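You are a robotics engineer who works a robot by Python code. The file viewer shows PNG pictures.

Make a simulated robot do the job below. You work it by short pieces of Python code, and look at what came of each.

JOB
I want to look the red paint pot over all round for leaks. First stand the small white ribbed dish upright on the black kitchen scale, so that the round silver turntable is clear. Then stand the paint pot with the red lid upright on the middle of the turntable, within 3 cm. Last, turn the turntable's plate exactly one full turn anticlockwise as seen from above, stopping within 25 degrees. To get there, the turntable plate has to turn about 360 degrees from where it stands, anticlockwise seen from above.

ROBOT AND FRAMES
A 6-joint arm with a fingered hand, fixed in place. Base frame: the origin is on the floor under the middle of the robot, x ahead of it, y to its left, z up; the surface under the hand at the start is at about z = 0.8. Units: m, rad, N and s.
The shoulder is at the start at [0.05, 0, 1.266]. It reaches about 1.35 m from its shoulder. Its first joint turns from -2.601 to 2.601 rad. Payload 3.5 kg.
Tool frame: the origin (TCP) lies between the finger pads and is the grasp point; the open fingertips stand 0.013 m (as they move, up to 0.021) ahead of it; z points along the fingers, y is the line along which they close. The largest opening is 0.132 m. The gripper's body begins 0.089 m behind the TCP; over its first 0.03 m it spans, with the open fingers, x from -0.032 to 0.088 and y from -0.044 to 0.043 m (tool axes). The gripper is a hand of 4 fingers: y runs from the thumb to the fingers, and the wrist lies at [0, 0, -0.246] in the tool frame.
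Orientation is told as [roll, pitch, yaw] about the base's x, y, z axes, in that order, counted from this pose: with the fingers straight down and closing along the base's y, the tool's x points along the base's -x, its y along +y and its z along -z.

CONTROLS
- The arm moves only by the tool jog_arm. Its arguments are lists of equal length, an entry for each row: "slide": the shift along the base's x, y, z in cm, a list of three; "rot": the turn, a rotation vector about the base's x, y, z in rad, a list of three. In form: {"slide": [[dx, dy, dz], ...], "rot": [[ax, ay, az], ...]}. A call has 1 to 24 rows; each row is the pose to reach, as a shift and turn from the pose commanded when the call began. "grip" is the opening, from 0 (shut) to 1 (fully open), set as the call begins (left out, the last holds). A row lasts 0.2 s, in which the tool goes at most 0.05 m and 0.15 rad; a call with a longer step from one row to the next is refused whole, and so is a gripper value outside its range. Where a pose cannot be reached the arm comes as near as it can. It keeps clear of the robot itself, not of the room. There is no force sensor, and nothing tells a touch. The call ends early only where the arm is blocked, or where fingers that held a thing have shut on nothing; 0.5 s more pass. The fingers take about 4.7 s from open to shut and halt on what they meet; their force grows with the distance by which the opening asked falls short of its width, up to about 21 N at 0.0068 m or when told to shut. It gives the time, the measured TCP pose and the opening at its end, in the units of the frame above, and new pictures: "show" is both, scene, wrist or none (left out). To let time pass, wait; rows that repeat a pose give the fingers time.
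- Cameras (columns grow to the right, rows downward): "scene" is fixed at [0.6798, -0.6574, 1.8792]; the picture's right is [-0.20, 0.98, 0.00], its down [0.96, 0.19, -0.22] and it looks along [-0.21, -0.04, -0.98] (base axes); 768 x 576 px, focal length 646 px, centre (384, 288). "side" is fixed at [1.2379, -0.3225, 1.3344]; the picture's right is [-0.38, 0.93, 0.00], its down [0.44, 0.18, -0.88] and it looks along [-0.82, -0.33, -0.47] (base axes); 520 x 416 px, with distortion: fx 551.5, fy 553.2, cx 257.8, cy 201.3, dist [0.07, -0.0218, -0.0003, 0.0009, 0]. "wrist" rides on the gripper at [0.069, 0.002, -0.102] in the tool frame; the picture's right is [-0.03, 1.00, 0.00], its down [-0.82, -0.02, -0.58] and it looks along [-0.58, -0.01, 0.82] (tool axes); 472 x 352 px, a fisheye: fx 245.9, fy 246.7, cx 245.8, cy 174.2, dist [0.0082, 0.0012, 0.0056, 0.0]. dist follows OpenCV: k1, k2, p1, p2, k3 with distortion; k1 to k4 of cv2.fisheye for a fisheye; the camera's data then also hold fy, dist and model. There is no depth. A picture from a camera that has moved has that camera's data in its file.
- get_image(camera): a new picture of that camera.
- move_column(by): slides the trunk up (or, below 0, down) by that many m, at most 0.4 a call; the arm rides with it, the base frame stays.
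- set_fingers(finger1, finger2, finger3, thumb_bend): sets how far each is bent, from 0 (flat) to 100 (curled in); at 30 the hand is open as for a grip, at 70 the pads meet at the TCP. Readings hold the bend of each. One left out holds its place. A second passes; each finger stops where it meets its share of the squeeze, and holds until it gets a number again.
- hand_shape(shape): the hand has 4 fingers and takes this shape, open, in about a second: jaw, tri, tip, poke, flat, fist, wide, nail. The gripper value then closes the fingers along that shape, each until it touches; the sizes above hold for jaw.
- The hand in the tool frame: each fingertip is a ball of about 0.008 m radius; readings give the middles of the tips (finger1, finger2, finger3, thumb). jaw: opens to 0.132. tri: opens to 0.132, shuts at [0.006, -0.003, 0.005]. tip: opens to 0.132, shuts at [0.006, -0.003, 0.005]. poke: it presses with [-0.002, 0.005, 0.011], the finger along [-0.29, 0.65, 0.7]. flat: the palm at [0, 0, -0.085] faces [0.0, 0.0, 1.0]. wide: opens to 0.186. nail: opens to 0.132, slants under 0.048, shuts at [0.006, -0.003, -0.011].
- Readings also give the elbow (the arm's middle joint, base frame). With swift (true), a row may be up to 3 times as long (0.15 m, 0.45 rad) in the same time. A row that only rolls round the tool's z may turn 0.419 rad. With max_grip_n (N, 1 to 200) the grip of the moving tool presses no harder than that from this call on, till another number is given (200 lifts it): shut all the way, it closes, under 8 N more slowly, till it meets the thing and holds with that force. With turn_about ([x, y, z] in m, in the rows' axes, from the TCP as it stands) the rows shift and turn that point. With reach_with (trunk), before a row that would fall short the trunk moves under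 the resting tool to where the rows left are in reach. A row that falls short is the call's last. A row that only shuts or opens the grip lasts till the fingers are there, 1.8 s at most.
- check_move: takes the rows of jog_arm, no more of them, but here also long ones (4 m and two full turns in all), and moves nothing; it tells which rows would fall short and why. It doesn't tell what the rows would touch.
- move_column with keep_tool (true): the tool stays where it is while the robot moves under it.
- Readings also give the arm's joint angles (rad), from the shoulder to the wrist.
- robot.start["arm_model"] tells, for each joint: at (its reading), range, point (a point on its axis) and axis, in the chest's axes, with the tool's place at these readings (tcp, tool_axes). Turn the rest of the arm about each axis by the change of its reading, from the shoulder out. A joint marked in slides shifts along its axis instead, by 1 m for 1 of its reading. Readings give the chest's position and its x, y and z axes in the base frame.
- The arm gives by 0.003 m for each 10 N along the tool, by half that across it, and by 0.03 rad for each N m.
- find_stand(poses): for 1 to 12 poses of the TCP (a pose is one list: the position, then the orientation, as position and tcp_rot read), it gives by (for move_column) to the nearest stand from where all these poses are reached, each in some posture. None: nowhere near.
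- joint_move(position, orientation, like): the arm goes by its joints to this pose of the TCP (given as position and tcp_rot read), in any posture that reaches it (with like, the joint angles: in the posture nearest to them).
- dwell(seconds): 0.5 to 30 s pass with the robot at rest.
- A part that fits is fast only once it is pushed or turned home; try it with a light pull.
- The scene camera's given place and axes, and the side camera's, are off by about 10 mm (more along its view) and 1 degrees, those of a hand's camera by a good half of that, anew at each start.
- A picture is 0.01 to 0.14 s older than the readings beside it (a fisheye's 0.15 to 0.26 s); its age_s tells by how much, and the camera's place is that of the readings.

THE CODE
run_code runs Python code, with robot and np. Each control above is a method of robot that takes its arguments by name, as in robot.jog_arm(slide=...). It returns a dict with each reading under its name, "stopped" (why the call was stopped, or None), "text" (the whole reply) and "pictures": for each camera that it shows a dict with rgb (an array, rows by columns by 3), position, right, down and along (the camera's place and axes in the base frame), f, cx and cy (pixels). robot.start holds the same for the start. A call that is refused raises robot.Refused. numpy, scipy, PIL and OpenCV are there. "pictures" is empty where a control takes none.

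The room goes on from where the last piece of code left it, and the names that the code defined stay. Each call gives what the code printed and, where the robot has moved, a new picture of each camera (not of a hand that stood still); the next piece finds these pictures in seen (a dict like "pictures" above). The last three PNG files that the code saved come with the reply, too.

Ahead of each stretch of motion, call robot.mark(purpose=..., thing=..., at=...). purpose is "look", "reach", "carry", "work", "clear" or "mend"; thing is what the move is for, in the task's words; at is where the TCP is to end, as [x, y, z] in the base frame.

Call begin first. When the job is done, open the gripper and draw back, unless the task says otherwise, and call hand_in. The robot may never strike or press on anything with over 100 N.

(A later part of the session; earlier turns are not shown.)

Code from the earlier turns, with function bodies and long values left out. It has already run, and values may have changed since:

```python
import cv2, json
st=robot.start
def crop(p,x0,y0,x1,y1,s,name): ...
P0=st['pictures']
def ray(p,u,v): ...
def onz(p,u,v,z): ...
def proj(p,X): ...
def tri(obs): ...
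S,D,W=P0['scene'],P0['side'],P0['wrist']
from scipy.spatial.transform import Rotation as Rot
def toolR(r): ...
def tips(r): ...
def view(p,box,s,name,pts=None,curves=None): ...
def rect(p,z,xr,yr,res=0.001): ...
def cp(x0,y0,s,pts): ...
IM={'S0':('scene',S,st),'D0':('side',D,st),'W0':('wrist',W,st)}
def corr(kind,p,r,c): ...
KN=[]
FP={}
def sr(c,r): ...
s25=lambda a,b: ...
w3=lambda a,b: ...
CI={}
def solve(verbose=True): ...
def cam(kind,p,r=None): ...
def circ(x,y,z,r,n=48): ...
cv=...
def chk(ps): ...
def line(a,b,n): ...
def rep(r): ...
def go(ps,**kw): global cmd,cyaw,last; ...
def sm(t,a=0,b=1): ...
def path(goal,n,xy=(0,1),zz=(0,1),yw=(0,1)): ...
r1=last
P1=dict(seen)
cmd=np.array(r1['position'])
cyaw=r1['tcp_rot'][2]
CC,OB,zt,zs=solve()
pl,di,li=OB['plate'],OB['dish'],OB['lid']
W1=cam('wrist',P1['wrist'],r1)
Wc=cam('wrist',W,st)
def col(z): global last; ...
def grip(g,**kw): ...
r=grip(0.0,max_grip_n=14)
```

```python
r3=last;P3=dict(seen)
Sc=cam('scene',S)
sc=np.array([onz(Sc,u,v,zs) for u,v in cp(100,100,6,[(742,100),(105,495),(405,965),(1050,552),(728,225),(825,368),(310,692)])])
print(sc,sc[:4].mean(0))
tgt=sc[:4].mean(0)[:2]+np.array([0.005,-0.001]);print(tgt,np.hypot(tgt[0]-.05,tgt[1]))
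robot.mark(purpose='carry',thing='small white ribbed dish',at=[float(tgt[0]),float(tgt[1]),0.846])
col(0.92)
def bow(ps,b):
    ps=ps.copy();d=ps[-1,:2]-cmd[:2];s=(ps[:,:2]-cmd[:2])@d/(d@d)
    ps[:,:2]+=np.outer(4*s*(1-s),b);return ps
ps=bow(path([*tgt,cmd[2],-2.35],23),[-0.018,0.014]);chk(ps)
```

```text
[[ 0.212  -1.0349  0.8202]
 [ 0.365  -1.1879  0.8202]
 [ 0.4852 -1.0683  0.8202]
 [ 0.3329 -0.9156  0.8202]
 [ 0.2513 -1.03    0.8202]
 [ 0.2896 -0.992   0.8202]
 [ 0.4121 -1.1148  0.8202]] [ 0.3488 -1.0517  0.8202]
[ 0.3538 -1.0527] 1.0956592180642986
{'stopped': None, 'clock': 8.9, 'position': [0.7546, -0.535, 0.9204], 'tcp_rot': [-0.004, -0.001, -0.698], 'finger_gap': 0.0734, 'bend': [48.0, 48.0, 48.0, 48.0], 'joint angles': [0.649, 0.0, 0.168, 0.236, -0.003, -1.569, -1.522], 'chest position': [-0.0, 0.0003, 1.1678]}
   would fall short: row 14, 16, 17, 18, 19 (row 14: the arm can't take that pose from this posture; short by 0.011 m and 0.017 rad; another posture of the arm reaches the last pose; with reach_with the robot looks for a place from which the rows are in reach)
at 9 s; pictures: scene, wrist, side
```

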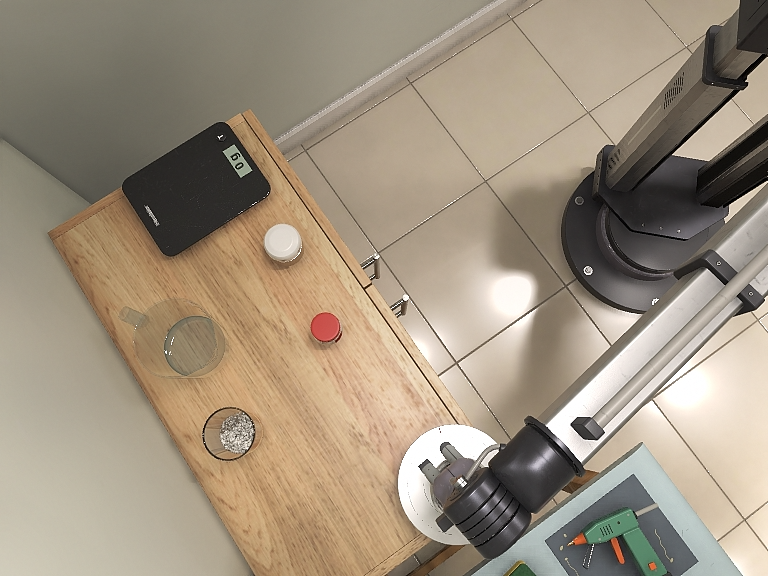

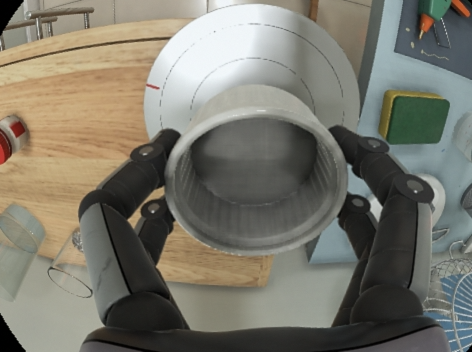

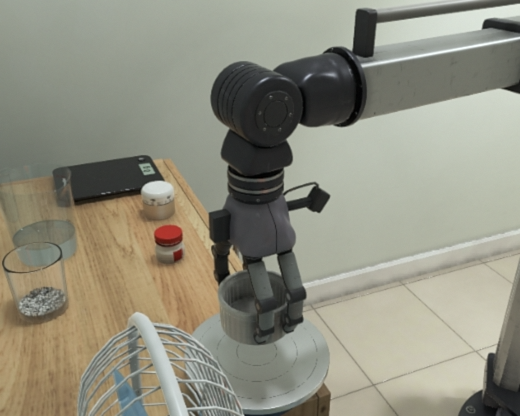

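```python
r4=last;P4=dict(seen)
def chk2(ps,rx=0,ry=0):
    ps=np.array(ps,float)
    rots=[(Rot.from_rotvec([0,0,p[3]-cyaw])*Rot.from_rotvec([rx,ry,0])).as_rotvec().tolist() if (rx or ry) else [0,0,float(p[3]-cyaw)] for p in ps]
    return robot.check_move(slide=((ps[:,:3]-cmd)*100).tolist(),rot=rots)['text'].split('\n')[0][:130]
for dz in(-.0005,-.0002,0,.0002,.0005,.001):
    q=ps.copy();q[:,2]+=dz;print(dz,chk2(q))
for n in (21,22,24):
  for b in (0,1):
    print(n,b,chk2(bow(path([*tgt,cmd[2],-2.35],n),np.array([-0.018,0.014])*b)))
```

```text
-0.0005 would fall short: row 16, 17, 18 (row 16: the arm can't take that pose from this posture; short by 0.025 m and 0.07 rad; another p
-0.0002 would fall short: row 16, 17, 18 (row 16: the arm can't take that pose from this posture; short by 0.025 m and 0.07 rad; another p
0 would fall short: row 14, 16, 17, 18, 19 (row 14: the arm can't take that pose from this posture; short by 0.011 m and 0.017 rad; 
0.0002 would fall short: row 14, 16, 17, 18, 19 (row 14: the arm can't take that pose from this posture; short by 0.011 m and 0.017 rad; 
0.0005 would fall short: row 14, 15, 16, 17, 18, 19, 21 (row 14: the arm can't take that pose from this posture; short by 0.022 m and 0.0
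0.001 would fall short: row 14, 15, 16, 17, 18, 19, 21 (row 14: the arm can't take that pose from this posture; short by 0.033 m and 0.0
21 0 would fall short: row 14, 16, 17, 18, 19 (row 14: the arm can't take that pose from this posture; short by 0.012 m and 0.035 rad; 
21 1 would fall short: row 14, 16, 17, 18, 19 (row 14: the arm can't take that pose from this posture; short by 0.012 m and 0.035 rad; 
22 0 would fall short: row 14, 16, 17, 18, 19 (row 14: the arm can't take that pose from this posture; short by 0.011 m and 0.035 rad; 
22 1 would fall short: row 14, 16, 17, 18, 19 (row 14: the arm can't take that pose from this posture; short by 0.011 m and 0.035 rad; 
24 0 would fall short: row 14, 16, 17, 18, 19 (row 14: the arm can't take that pose from this posture; short by 0.011 m and 0.017 rad; 
24 1 would fall short: row 14, 16, 17, 18, 19 (row 14: the arm can't take that pose from this posture; short by 0.011 m and 0.017 rad;
at 9 s; pictures: scene, wrist, side
```

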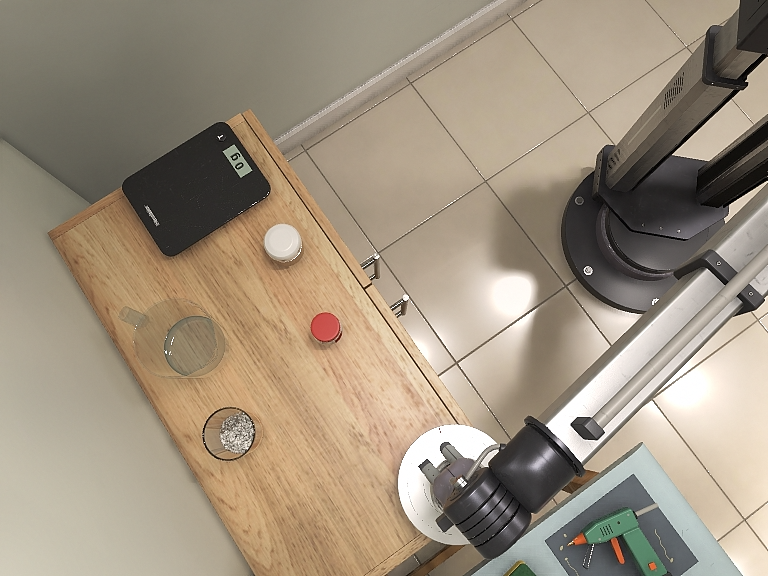

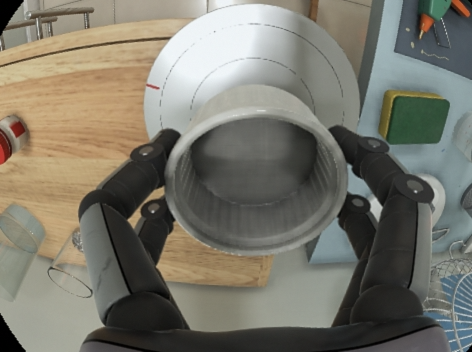

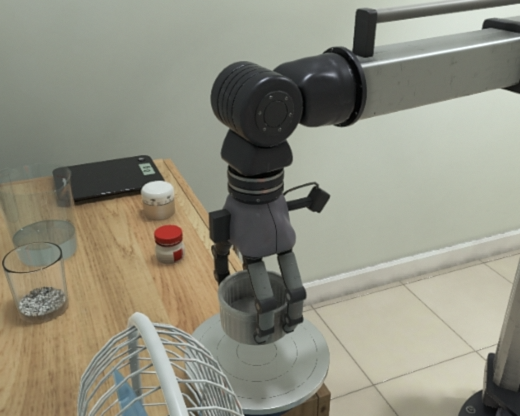

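```python
rad=np.hypot(ps[:,0]-.05,ps[:,1]);r0_=np.hypot(cmd[0]-.05,cmd[1])
print(rad)
for dz in(-.003,-.002,-.0015,-.001,.001,.0015,.002,.003):
    print('here',dz,chk2([[cmd[0],cmd[1],cmd[2]+dz,cyaw]]))
for dz in(-.0008,-.001,-.0015,-.002):
    q=ps.copy();q[:,2]+=dz;print(dz,chk2(q))
for dz in(-.001,-.002,-.003,-.004):
    q=ps.copy();q[:,2]+=dz*(rad-r0_)/(rad[-1]-r0_);print('ramp',dz,chk2(q))
```

```text
[0.8831 0.8817 0.8798 0.8781 0.8769 0.877  0.8789 0.883  0.8897 0.8992
 0.9115 0.9264 0.9435 0.9624 0.9825 1.0031 1.0233 1.0425 1.0599 1.0746
 1.0859 1.0931 1.0957]
here -0.003 every row is in reach
here -0.002 every row is in reach
here -0.0015 every row is in reach
here -0.001 every row is in reach
here 0.001 every row is in reach
here 0.0015 every row is in reach
here 0.002 every row is in reach
here 0.003 would fall short: row 1 (row 1: the arm can't take that pose from this posture; short by 0.003 m and 0.0 rad; no clear posture rea
-0.0008 would fall short: row 16 (row 16: the arm can't take that pose from this posture; short by 0.013 m and 0.035 rad; another posture 
-0.001 would fall short: row 16 (row 16: the arm can't take that pose from this posture; short by 0.013 m and 0.035 rad; another posture 
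-0.0015 would fall short: row 5, 6, 7, 9 (row 5: the arm can't take that pose from this posture; short by 0.009 m and 0.017 rad; no clear 
-0.002 would fall short: row 5, 6, 7, 9, 11 (row 5: the arm can't take that pose from this posture; short by 0.017 m and 0.052 rad; no cl
ramp -0.001 would fall short: row 16 (row 16: the arm can't take that pose from this posture; short by 0.025 m and 0.07 rad; another posture o
ramp -0.002 would fall short: row 16 (row 16: the arm can't take that pose from this posture; short by 0.013 m and 0.035 rad; no clear posture
ramp -0.003 every row is in reach
ramp -0.004 would fall short: row 20, 23 (row 20: the arm is stretched; short by 0.012 m and 0.035 rad; no clear posture reaches the last pose
at 9 s; pictures: scene, wrist, side
```

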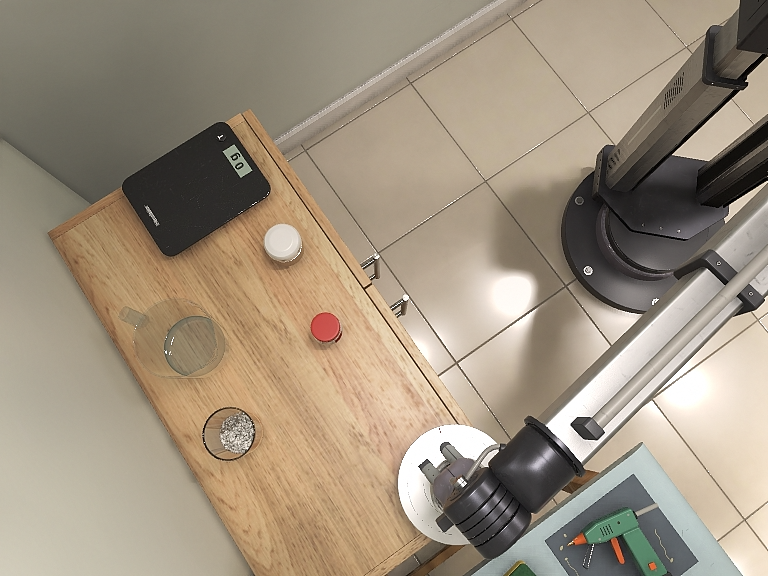

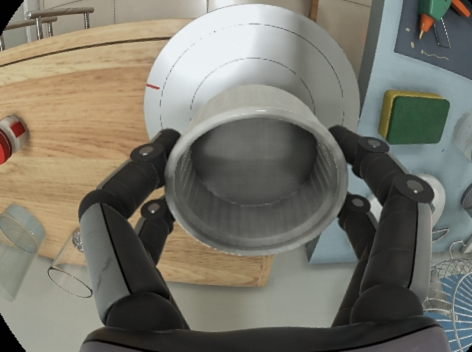

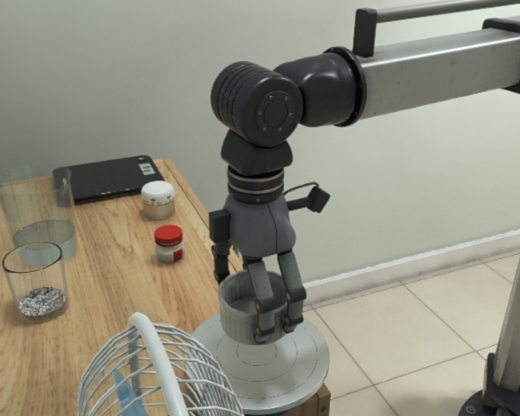

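```python
q=ps.copy();q[:,2]+=-.003*(rad-r0_)/(rad[-1]-r0_)
r=go(q);print(r['text'])
```

```text
{'stopped': None, 'clock': 13.1, 'position': [0.4079, -0.9633, 0.9208], 'tcp_rot': [0.002, -0.004, -2.093], 'finger_gap': 0.0733, 'bend': [48.0, 48.0, 48.0, 48.0], 'joint angles': [1.216, 0.0, 0.244, 0.304, -0.002, -1.566, -0.695], 'chest position': [-0.0001, 0.0003, 1.1678]}
clock: 13.1
position: [0.4079, -0.9633, 0.9208]
tcp_rot: [0.002, -0.004, -2.093]
finger_gap: 0.0733
shape: jaw
bend: [48.0, 48.0, 48.0, 48.0]
fingertips: [[0.0175, 0.0448, 0.0052], [-0.0183, 0.0448, 0.0052], [-0.0174, -0.0443, 0.0049], [0.0193, -0.0445, 0.0048]]
joint angles: [1.216, 0.0, 0.244, 0.304, -0.002, -1.566, -0.695]
elbow: [0.3732, -0.8701, 1.1688]
out of reach, approached as far as the arm can: row 18 (row 18: joint 3 at its end (1 is at the shoulder); short by 0.023 m and 0.052 rad)
joints allow a turn about the tool's z of: [3.665, -2.269]
trunk travel left (down, up): [-0.831, 0.139]
chest position: [-0.0001, 0.0003, 1.1678]
chest axes: [[1.0, 0.0, -0.0001], [0.0, 1.0, 0.0001], [0.0001, -0.0001, 1.0]]
clock: 13.1
position: [0.4079, -0.9633, 0.9208]
tcp_rot: [0.002, -0.004, -2.093]
finger_gap: 0.0733
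shape: jaw
bend: [48.0, 48.0, 48.0, 48.0]
fingertips: [[0.0175, 0.0448, 0.0052], [-0.0183, 0.0448, 0.0052], [-0.0174, -0.0443, 0.0049], [0.0193, -0.0445, 0.0048]]
joint angles: [1.216, 0.0, 0.244, 0.304, -0.002, -1.566, -0.695]
elbow: [0.3732, -0.8701, 1.1688]
out of reach, approached as far as the arm can: row 18 (row 18: joint 3 at its end (1 is at the shoulder); short by 0.023 m and 0.052 rad)
joints allow a turn about the tool's z of: [3.665, -2.269]
trunk travel left (down, up): [-0.831, 0.139]
chest position: [-0.0001, 0.0003, 1.1678]
chest axes: [[1.0, 0.0, -0.0001], [0.0, 1.0, 0.0001], [0.0001, -0.0001, 1.0]]
at 13 s; pictures: scene, wrist, side
```

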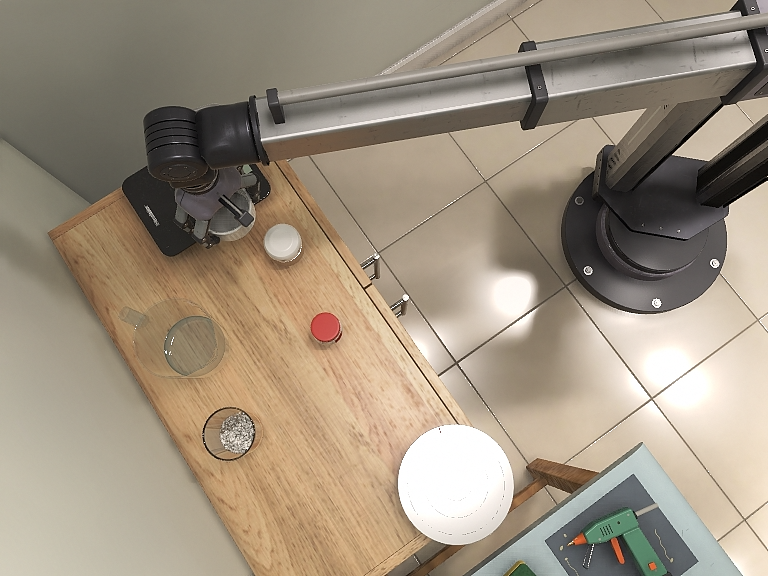

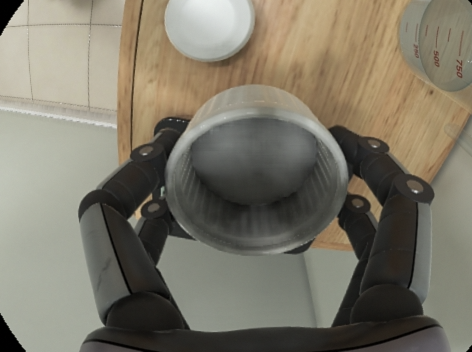

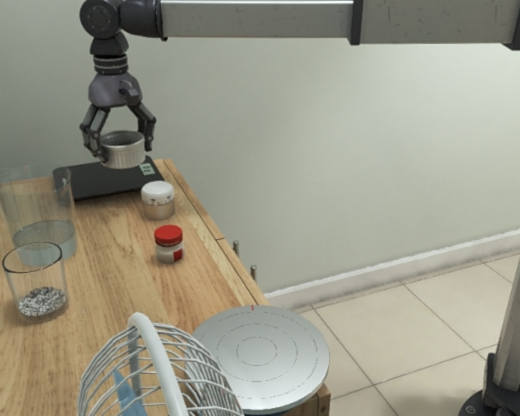

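```python
r5=last;P5=dict(seen)
def sync(r):
    global cmd,cyaw
    cmd=np.array(r['position'],float)
    y=r['tcp_rot'][2];q=r['joint angles'];est=-(q[0]-.805)-(q[6]+2.376)
    cyaw=float(y+2*np.pi*round((est-y)/(2*np.pi)))
sync(r5);print(cmd,cyaw)
for dz in(-.003,-.002,-.001,0,.001,.002,.003,.004):
    ps=path([*tgt,cmd[2]+dz,-2.35],7)
    print(dz,chk2([[cmd[0],cmd[1],cmd[2]+dz,cyaw]])[:20],'|',chk2(ps))
```

```text
[ 0.4079 -0.9633  0.9208] -2.093
-0.003 would fall short: ro | would fall short: row 5, 6, 7 (row 5: the arm is stretched; short by 0.019 m and 0.052 rad; no clear posture reaches the last pose
-0.002 every row is in reac | would fall short: row 5, 6, 7 (row 5: the arm is stretched; short by 0.01 m and 0.017 rad; no clear posture reaches the last pose 
-0.001 every row is in reac | every row is in reach
0 every row is in reac | every row is in reach
0.001 every row is in reac | every row is in reach
0.002 every row is in reac | every row is in reach
0.003 every row is in reac | every row is in reach
0.004 would fall short: ro | would fall short: row 6, 7 (row 6: the arm is stretched; short by 0.015 m and 0.035 rad; no clear posture reaches the last pose fr
at 13 s; pictures: scene, wrist, side
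```

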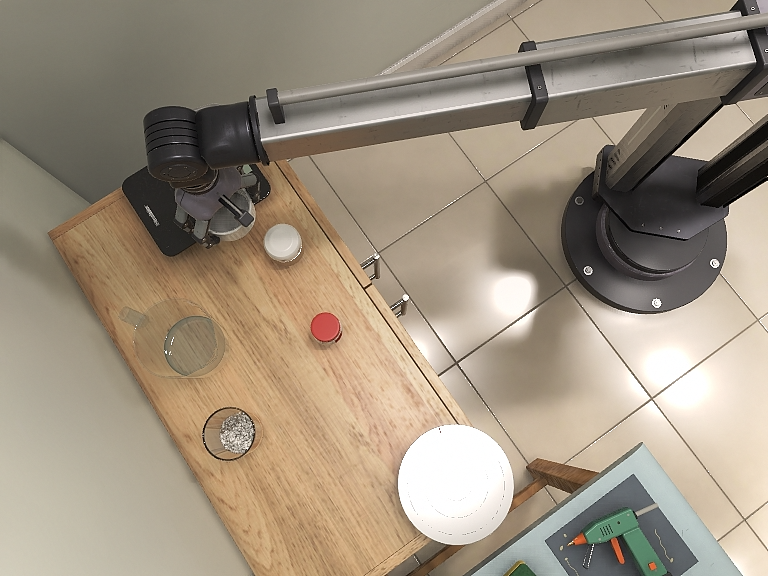

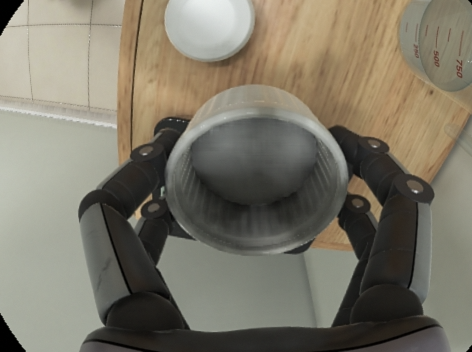

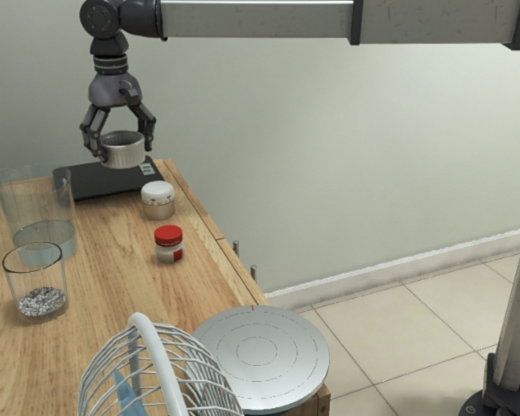

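```python
def ok(r): return not r['stopped'] and 'out of reach' not in r['text']
def col(z):
    global last
    r=robot.move_column(by=float(z-cmd[2]));cmd[2]=z;last=r;rep(r)
    if r['stopped']: print(r['text'])
    return r
r=go(path([*tgt,cmd[2]+.0007,-2.35],7));cmd[2]=0.9208
if ok(r): col(0.8475)
def pics(): return {k:robot.get_image(camera=k)['pictures'][k] for k in('scene','side','wrist')}
P6=pics();r6=last
crop(P6['side'],40,110,190,220,8,'a.png');crop(P6['scene'],100,100,300,270,5,'b.png');crop(P6['wrist'],0,0,472,352,2.5,'c.png')
```

```text
{'stopped': None, 'clock': 14.9, 'position': [0.353, -1.0539, 0.9199], 'tcp_rot': [0.002, 0.003, -2.348], 'finger_gap': 0.0733, 'bend': [48.0, 48.0, 48.0, 48.0], 'joint angles': [1.292, 0.0, 0.298, 0.318, 0.002, -1.571, -0.515], 'chest position': [-0.0001, 0.0001, 1.1678]}
{'stopped': None, 'clock': 16.3, 'position': [0.3525, -1.0531, 0.8471], 'tcp_rot': [0.002, 0.001, -2.348], 'finger_gap': 0.0733, 'bend': [48.0, 48.0, 48.0, 48.0], 'joint angles': [1.292, 0.0, 0.298, 0.318, 0.002, -1.569, -0.515], 'chest position': [0.0001, -0.0, 1.0941]}
at 16 s; pictures: scene, wrist, side, a.png, b.png, c.png
```

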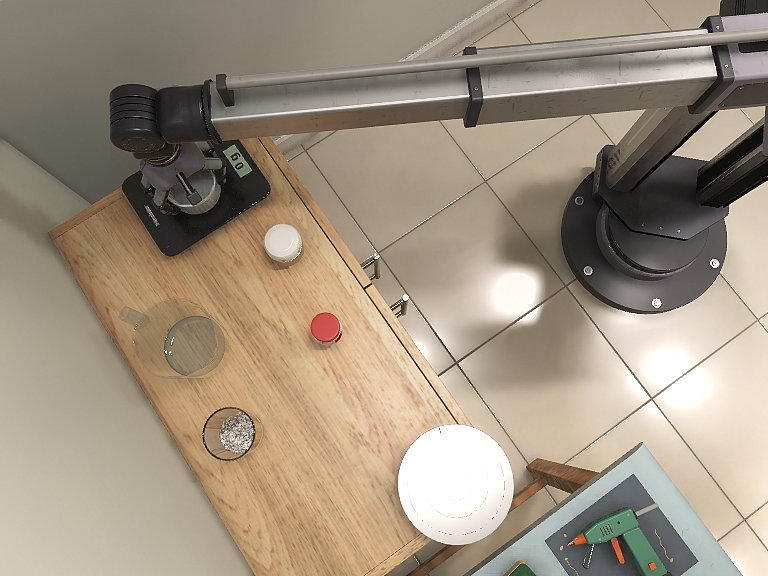

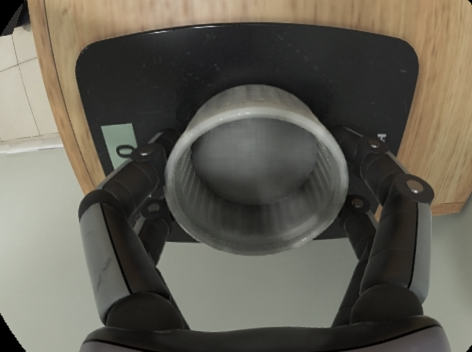

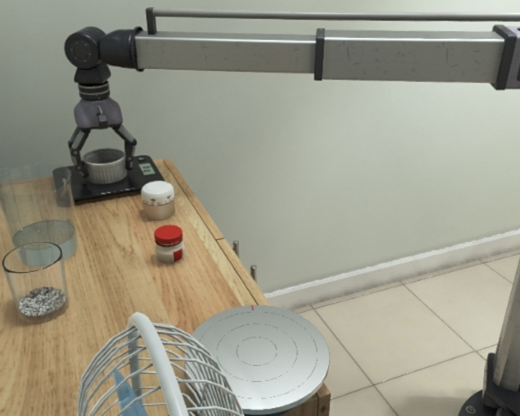

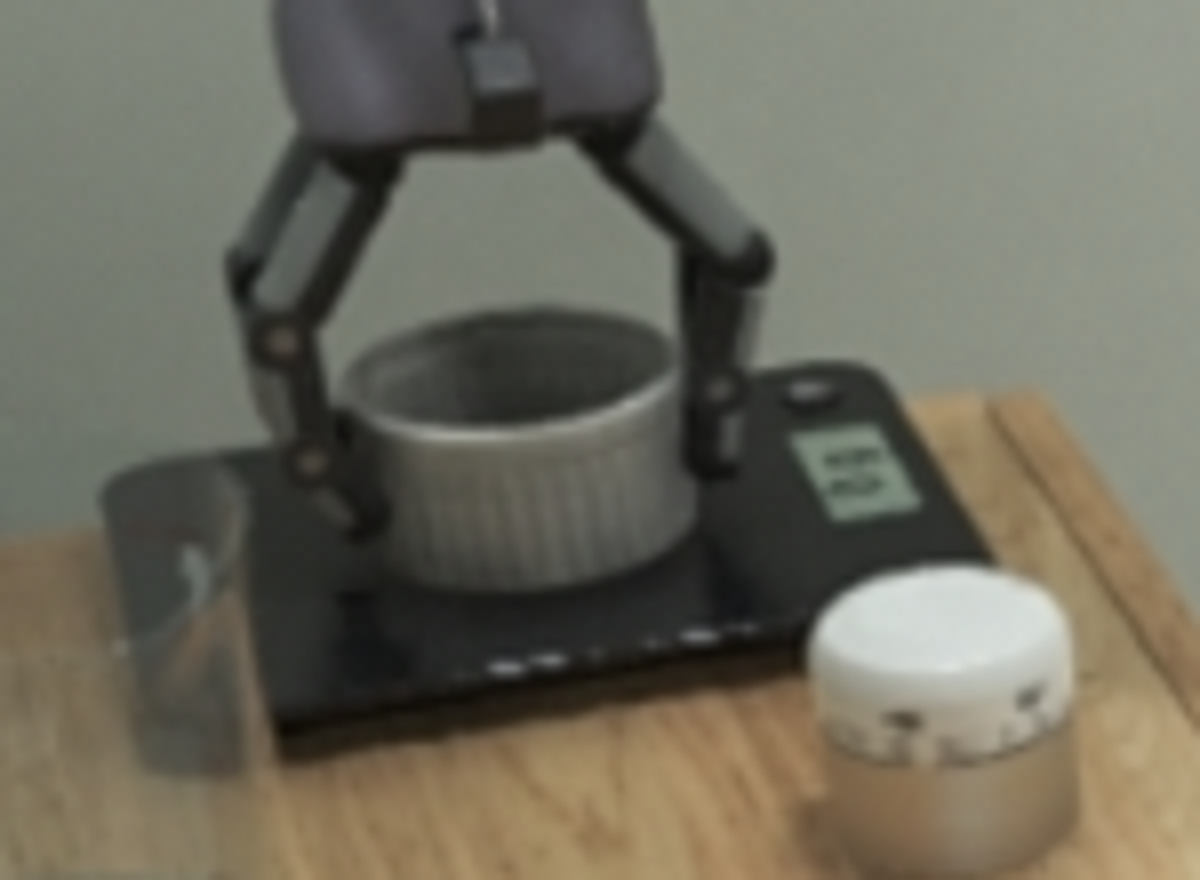

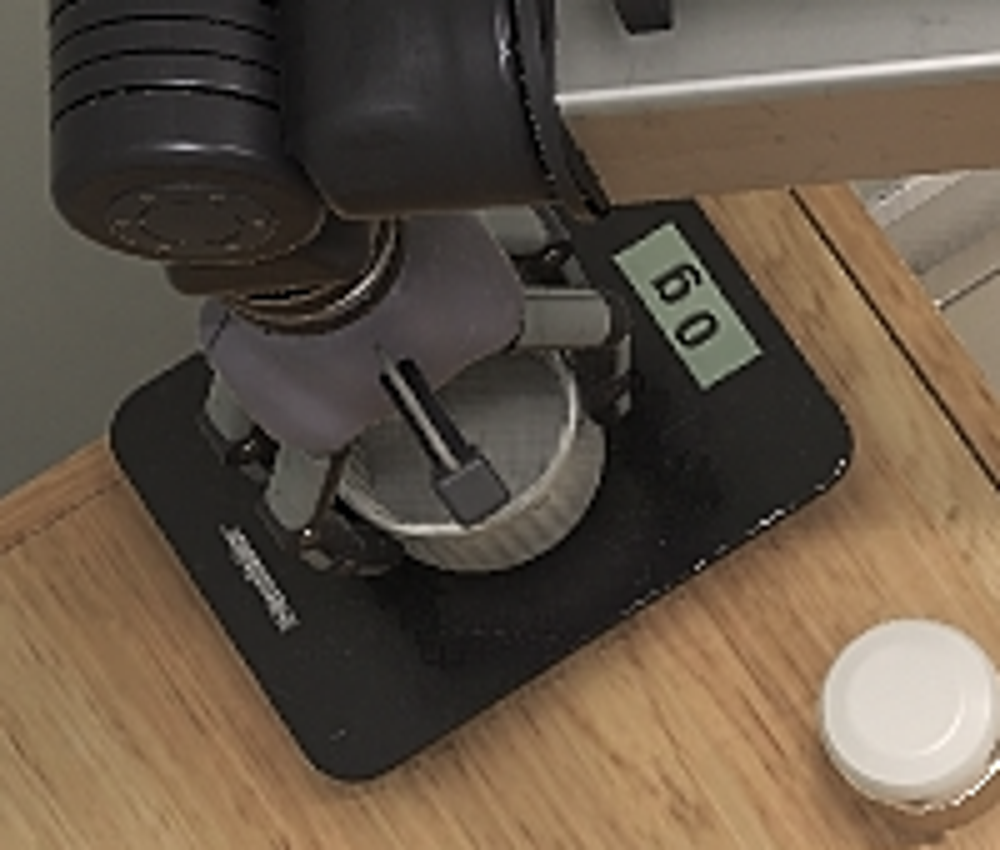

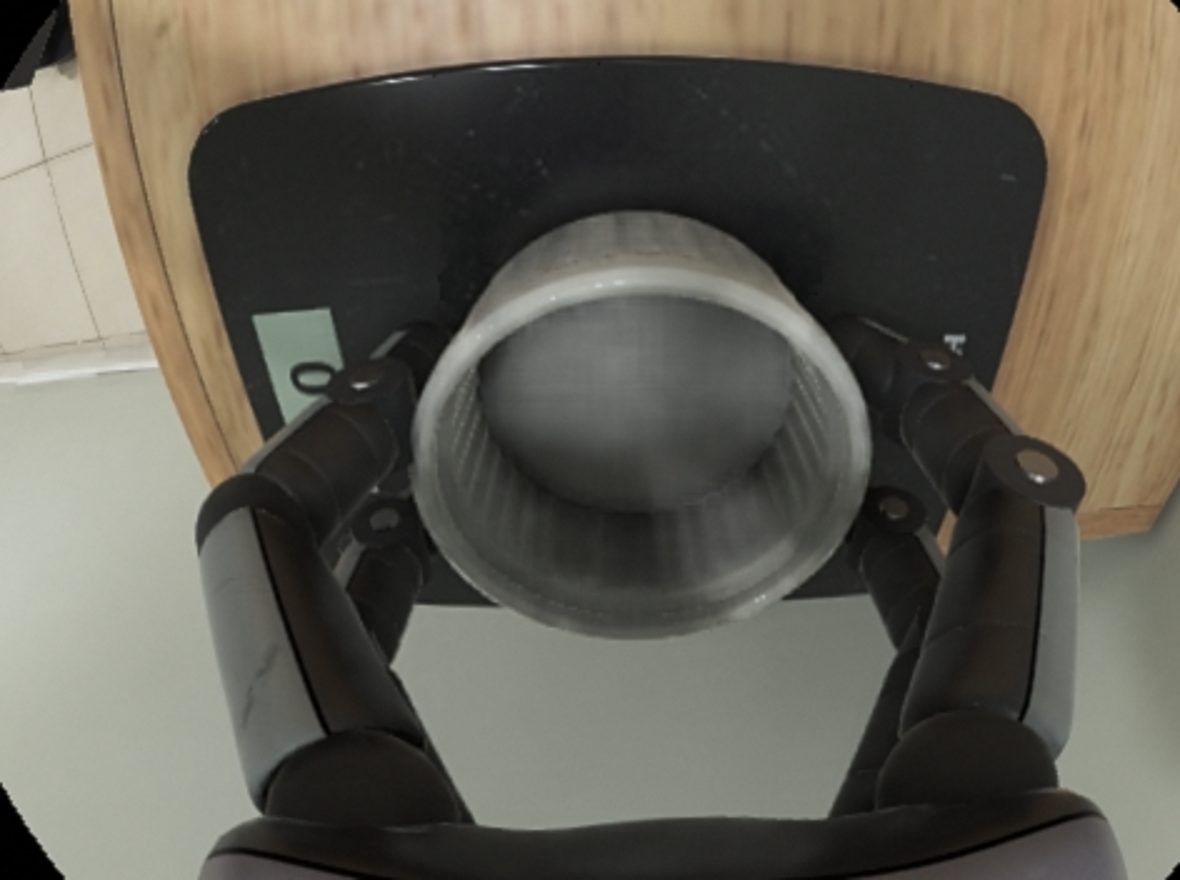

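```python
IM['W6']=('wrist',P6['wrist'],r6)
a,b,c=cp(0,0,2.5,[(252,314),(330,308),(1008,177)])
FP['disp3'][1].append(('W6',a));FP['disp2'][1].append(('W6',b))
FP['scr']=('zs',[('S0',cp(100,100,6,[(405,881)])[0]),('W6',c)])
CC,OB,zt,zs=solve()
```

```text
cost 30.779822484354597 238 max 2.5407350612659325
{'scene': array([ 0.0008,  0.0005,  0.0081, -0.0001, -0.0165, -0.0145]), 'side': array([-0.0035, -0.0101,  0.002 , -0.0019,  0.0026,  0.0061]), 'wrist': array([ 0.0075, -0.0058, -0.0065, -0.0054,  0.0048, -0.005 ])}
zt,zs [0.7989 0.8192] [0.0018 0.0013]
plate [ 0.752  -0.5348  0.8486  0.0894] [0.0008 0.0007 0.001  0.0003]
dish [ 0.7523 -0.5347  0.8951  0.0424] [0.0007 0.0006 0.0008 0.0002]
lid [ 0.5492 -0.782   0.8511  0.0238] [0.0008 0.0008 0.0011 0.0003]
at 16 s; pictures: none, as the robot has not moved
```

```python
col(cmd[2]-0.0026)
P7=pics();crop(P7['scene'],100,100,300,270,5,'b.png')
```

```text
{'stopped': None, 'clock': 16.9, 'position': [0.3535, -1.0543, 0.8447], 'tcp_rot': [0.002, 0.001, -2.348], 'finger_gap': 0.0733, 'bend': [48.0, 48.0, 48.0, 48.0], 'joint angles': [1.292, 0.0, 0.298, 0.318, 0.002, -1.569, -0.515], 'chest position': [0.0014, -0.0012, 1.0907]}
at 17 s; pictures: scene, wrist, side, b.png
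```

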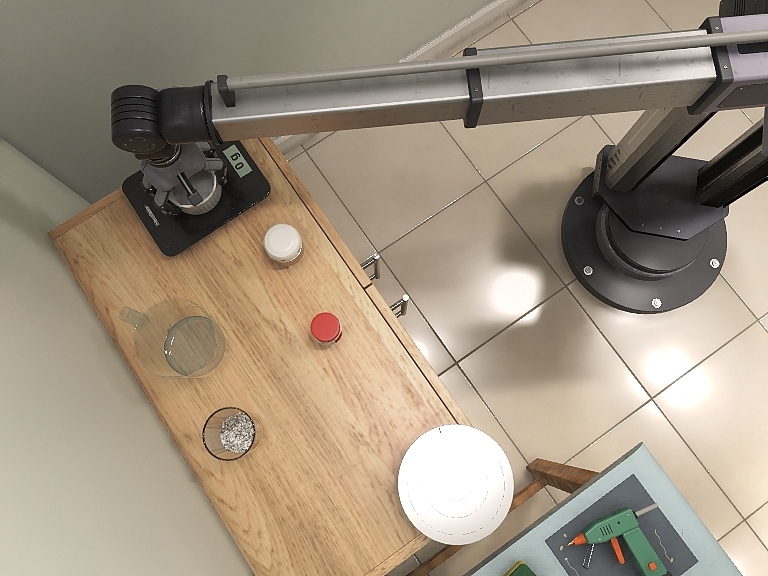

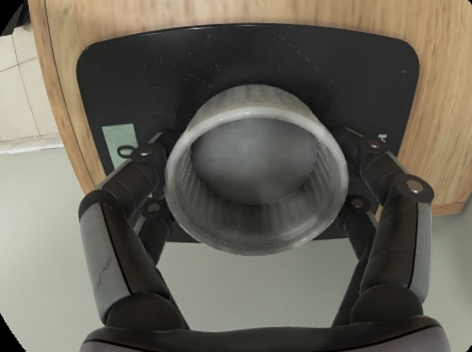

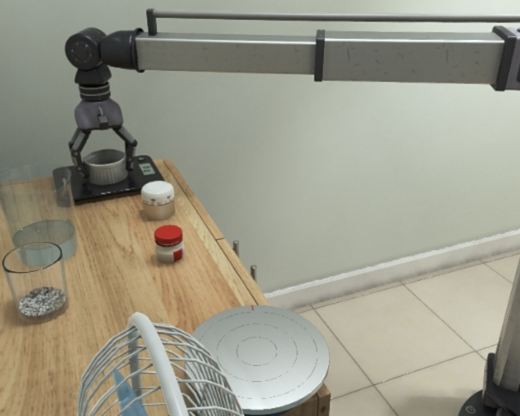

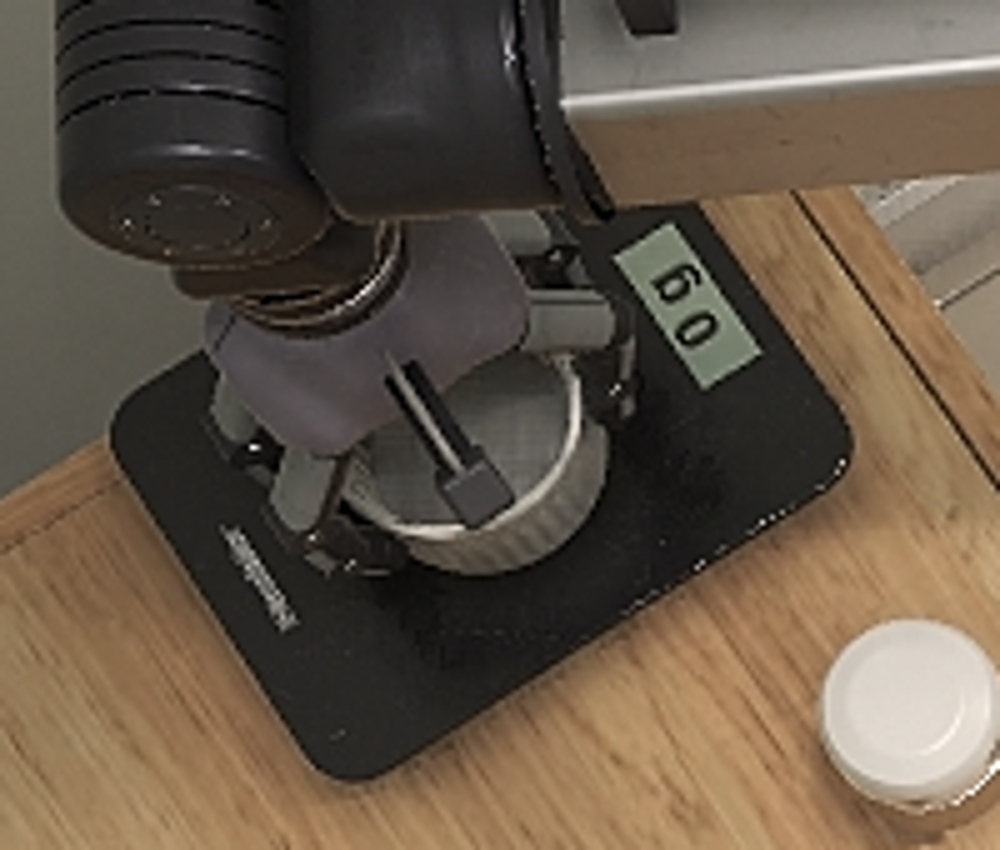

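```python
def shift(a,b,box):
    x0,y0,x1,y1=box
    A=cv2.cvtColor(a['rgb'],cv2.COLOR_RGB2GRAY).astype(np.float32);B=cv2.cvtColor(b['rgb'],cv2.COLOR_RGB2GRAY).astype(np.float32)
    M=np.array([[1,0,x0],[0,1,y0]],np.float32)
    try:
        cc,M=cv2.findTransformECC(A[y0:y1,x0:x1].copy(),B,M,cv2.MOTION_TRANSLATION,(3,100,1e-6),None,3)
        return np.round([M[0,2]-x0,M[1,2]-y0,cc],2)
    except Exception as e: return None
P7=pics()
for nm,box in dict(rimtop=(215,98,290,122),rimbot=(220,235,290,260),disp=(95,118,135,145),edge=(70,30,120,80),edger=(385,30,430,80)).items():
    print(nm,shift(P6['wrist'],P7['wrist'],box),shift(P3['wrist'],P7['wrist'],box) if 'rim' in nm else '')
print('side hand',shift(P6['side'],P7['side'],(70,80,125,130)),'dish',shift(P6['side'],P7['side'],(86,152,122,186)),'boom',shift(P6['side'],P7['side'],(300,10,340,90)))
crop(P7['scene'],100,100,300,270,5,'b.png')
```

```text
rimtop [-0.   -0.06  1.  ] [-1.89  1.67  0.92]
rimbot [-0.02  0.02  1.  ] [25.18  3.85  0.81]
disp [0.87 0.47 1.  ] 
edge [0.79 0.45 1.  ] 
edger [0.64 0.75 1.  ] 
side hand [0.56 0.95 1.  ] dish [0.92 0.79 0.98] boom [0.14 1.14 1.  ]
at 17 s; pictures: b.png
```

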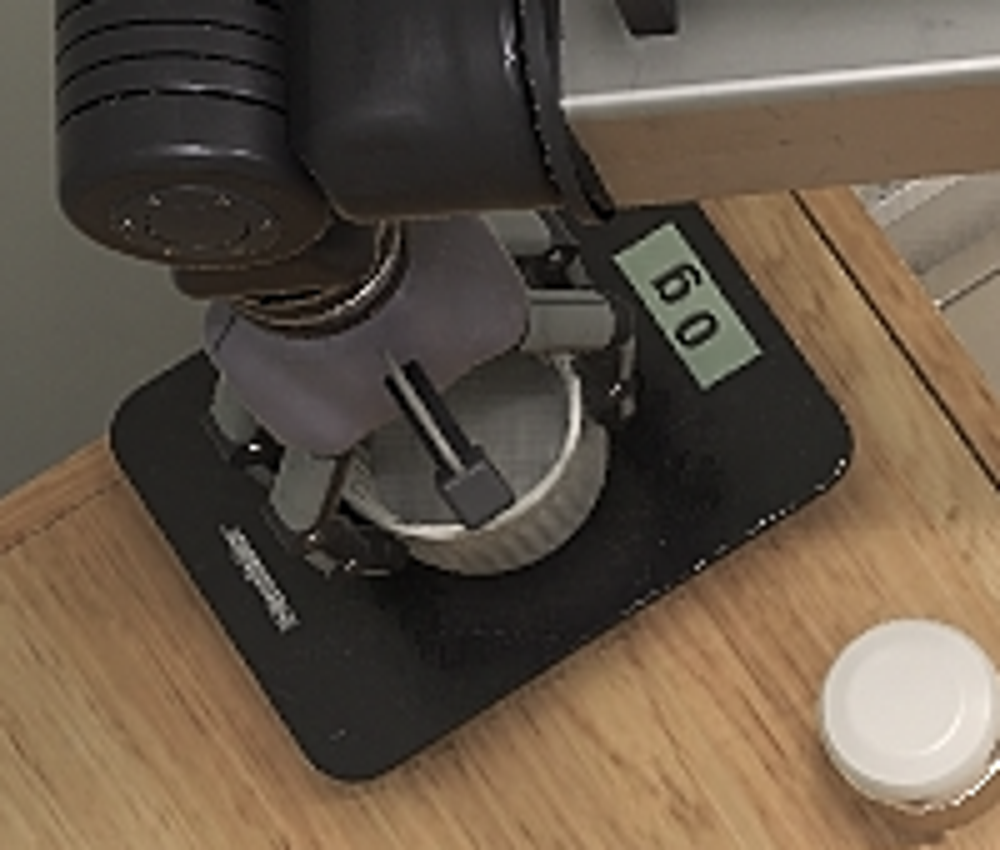

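```python
P8=pics()
for nm,box in dict(disp=(135,155,165,178),front=(72,190,135,210),timer=(140,180,178,222),pot=(150,222,190,268),hand=(70,80,125,130),dish=(86,152,122,186)).items():
    print(nm,shift(P0['side'],P6['side'],box) if nm not in('hand','dish') else '',shift(P6['side'],P7['side'],box),shift(P7['side'],P8['side'],box))
for nm,box in dict(disp=(230,150,260,180),corner=(150,230,190,262),hand=(112,85,200,150)).items():
    print(nm,shift(P0['scene'],P6['scene'],box),shift(P6['scene'],P8['scene'],box))
for nm,box in dict(disp=(95,118,135,145),edge=(70,30,120,80),edger=(385,30,430,80),wood=(425,60,470,160),woodl=(30,20,70,100),floor=(0,50,35,160)).items():
    print(nm,shift(P6['wrist'],P8['wrist'],box))
a=np.abs(P6['wrist']['rgb'].astype(int)-P8['wrist']['rgb']).clip(0,50)*5
crop(a.astype(np.uint8),0,0,472,352,2.5,'a.png')
crop(P8['side'],40,110,190,220,8,'b.png')
```

```text
disp [0.08 0.23 0.95] [0.07 0.12 1.  ] [0.06 0.12 1.  ]
front [0.31 0.08 0.99] [0.04 0.02 1.  ] [0.06 0.02 1.  ]
timer [-0.21  0.4   0.98] [0.01 0.08 1.  ] [0.01 0.08 1.  ]
pot [-0.15 -0.06  0.99] [-0.   -0.03  1.  ] [ 0.02 -0.01  1.  ]
hand  [0.56 0.95 1.  ] [-0.03 -0.08  1.  ]
dish  [0.92 0.79 0.98] [-0.01 -0.    1.  ]
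disp [ 0.02 -0.02  0.99] [0.02 0.01 1.  ]
corner [-0.17 -0.23  0.99] [ 0.01 -0.03  1.  ]
hand None [1.27 0.76 0.98]
disp [0.87 0.45 1.  ]
edge [0.79 0.44 1.  ]
edger [0.64 0.74 1.  ]
wood [0.46 0.41 1.  ]
woodl [0.56 0.16 1.  ]
floor [0.14 0.05 0.99]
at 17 s; pictures: a.png, b.png
```

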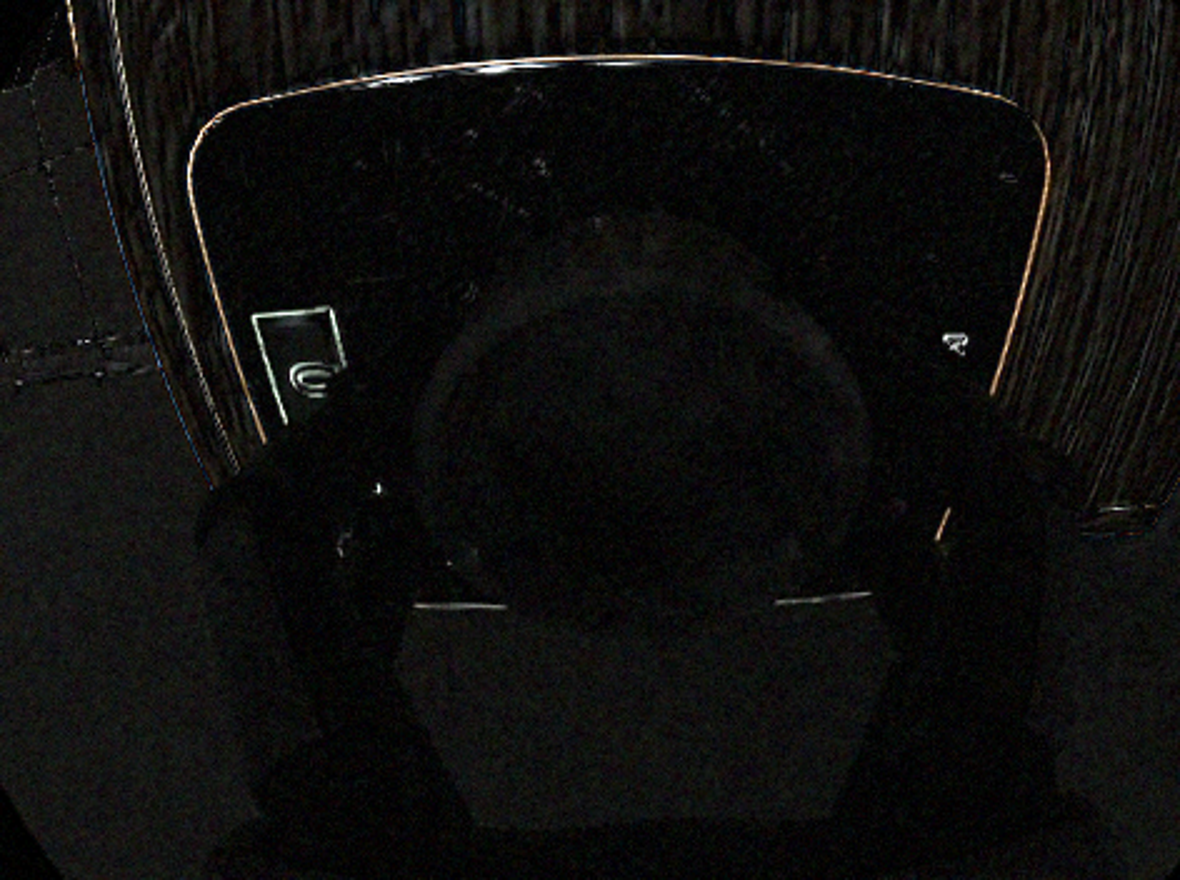

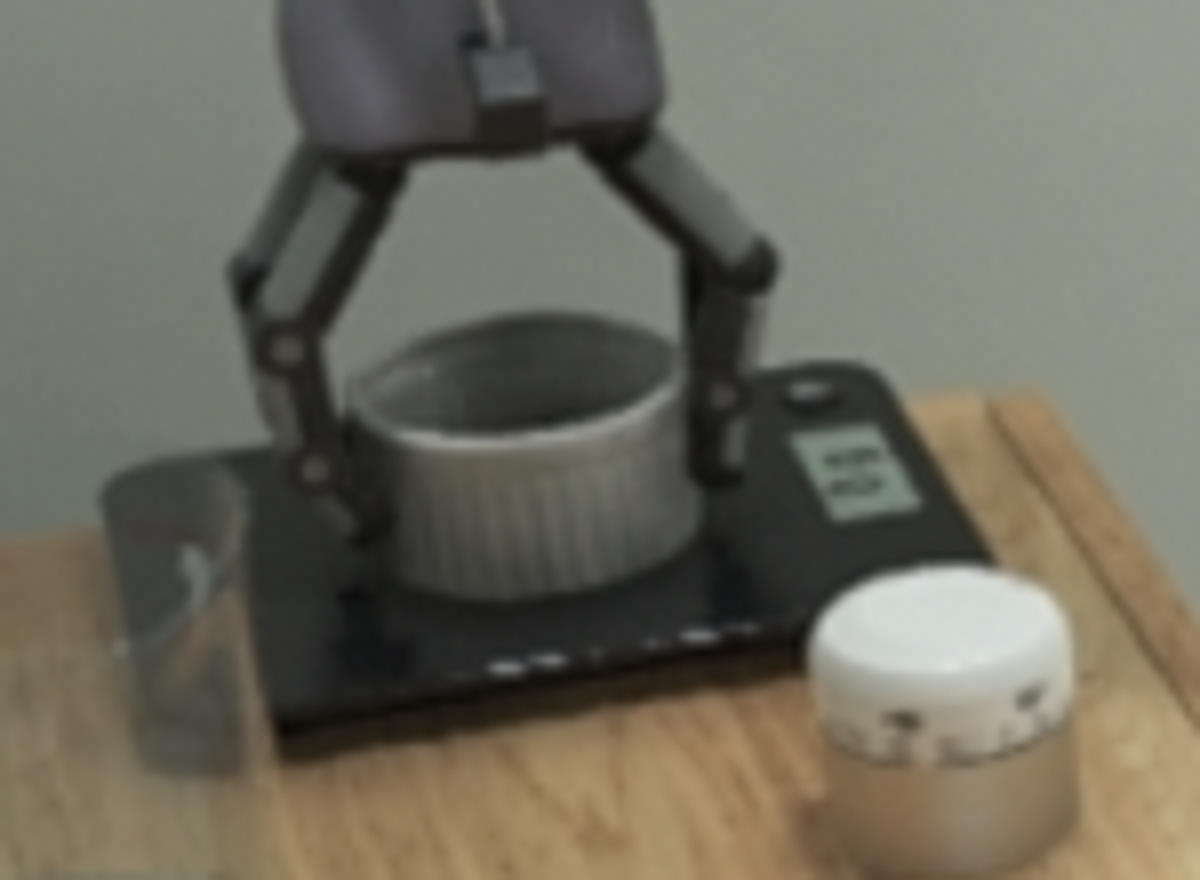

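```python
r=robot.get_image(camera='wrist');print(r['text'])
r=robot.dwell(seconds=0.5);rep(r)
P9=pics();r9=r
for nm,box in dict(disp=(95,118,135,145),edge=(70,30,120,80),edger=(385,30,430,80),rimtop=(215,98,290,122),rimbot=(220,235,290,260)).items():
    print(nm,shift(P6['wrist'],P9['wrist'],box))
print(shift(P6['side'],P9['side'],(70,80,125,130)))
crop(P9['scene'],100,100,300,270,5,'b.png')
```

```text
taken
{'stopped': None, 'clock': 17.4, 'position': [0.3535, -1.0544, 0.8449], 'tcp_rot': [0.002, 0.001, -2.348], 'finger_gap': 0.0733, 'bend': [48.0, 48.0, 48.0, 48.0], 'joint angles': [1.292, 0.0, 0.298, 0.318, 0.002, -1.569, -0.515], 'chest position': [0.0014, -0.0012, 1.0908]}
disp [0.42 1.47 1.  ]
edge [0.03 0.91 1.  ]
edger [1.89 1.33 1.  ]
rimtop [ 0.03 -0.01  1.  ]
rimbot [-0.02  0.03  1.  ]
[0.53 0.97 1.  ]
at 17 s; pictures: scene, wrist, side, b.png
```

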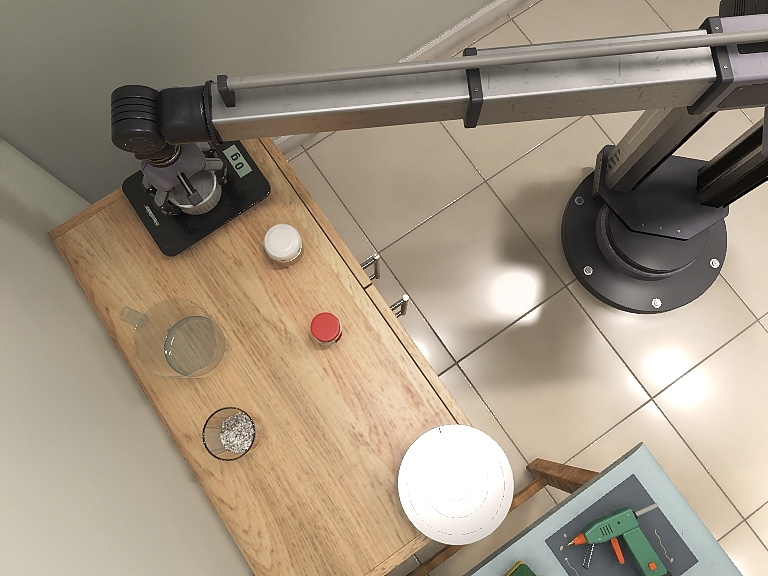

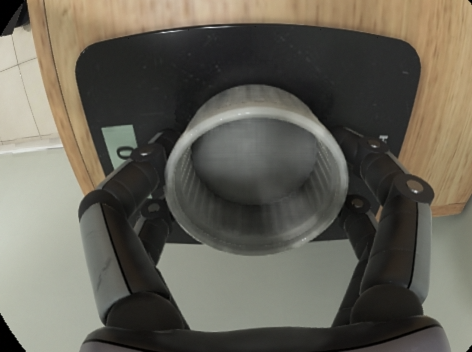

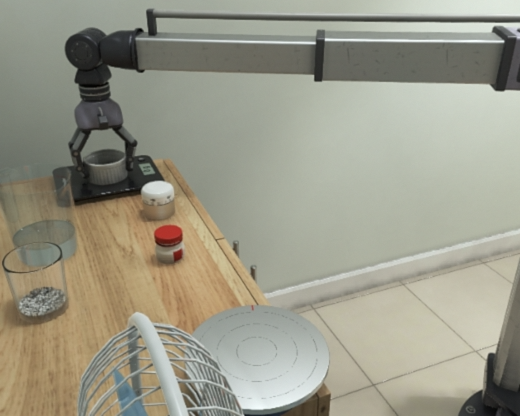

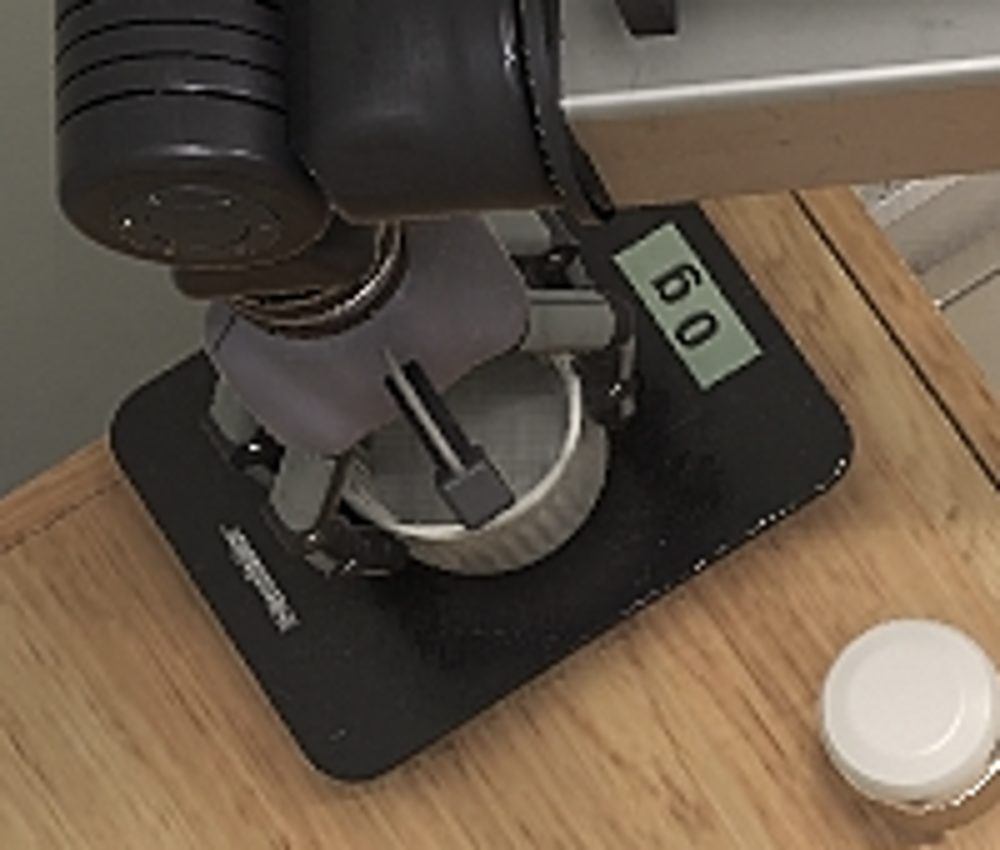

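```python
robot.mark(purpose='clear',thing='small white ribbed dish',at=[0.3535,-1.054,0.90])
r=grip(0.78)
Pa=pics();crop(Pa['wrist'],0,0,472,352,2,'a.png')
cmd[2]=r['position'][2]
if r['finger_gap']>0.098: col(0.90)
li=OB['lid']
ps=path([li[0],li[1],cmd[2],-3.75],15)
for dz in(-.002,-.001,0,.001,.002):
    print(dz,chk2(path([li[0],li[1],cmd[2]+dz,-3.75],15,zz=(0,.2))))
```

```text
{'stopped': None, 'clock': 19.6, 'position': [0.3535, -1.0541, 0.844], 'tcp_rot': [0.002, 0.001, -2.348], 'finger_gap': 0.1025, 'bend': [39.0, 39.0, 39.0, 40.0], 'joint angles': [1.292, 0.0, 0.298, 0.318, 0.002, -1.569, -0.515], 'chest position': [0.0002, 0.0001, 1.0917]}
{'stopped': None, 'clock': 20.8, 'position': [0.3522, -1.0545, 0.9008], 'tcp_rot': [0.002, 0.001, -2.348], 'finger_gap': 0.1025, 'bend': [39.0, 39.0, 39.0, 40.0], 'joint angles': [1.292, 0.0, 0.298, 0.318, 0.002, -1.569, -0.515], 'chest position': [0.0003, 0.0008, 1.1471]}
-0.002 would fall short: row 5, 6, 7, 9 (row 5: the arm is stretched; short by 0.03 m and 0.122 rad; no clear posture reaches the last po
-0.001 every row is in reach
0 every row is in reach
0.001 every row is in reach
0.002 would fall short: row 13, 14, 15 (row 13: the arm can't take that pose from this posture; short by 0.01 m and 0.035 rad; no clear
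at 21 s; pictures: scene, wrist, side, a.png
```

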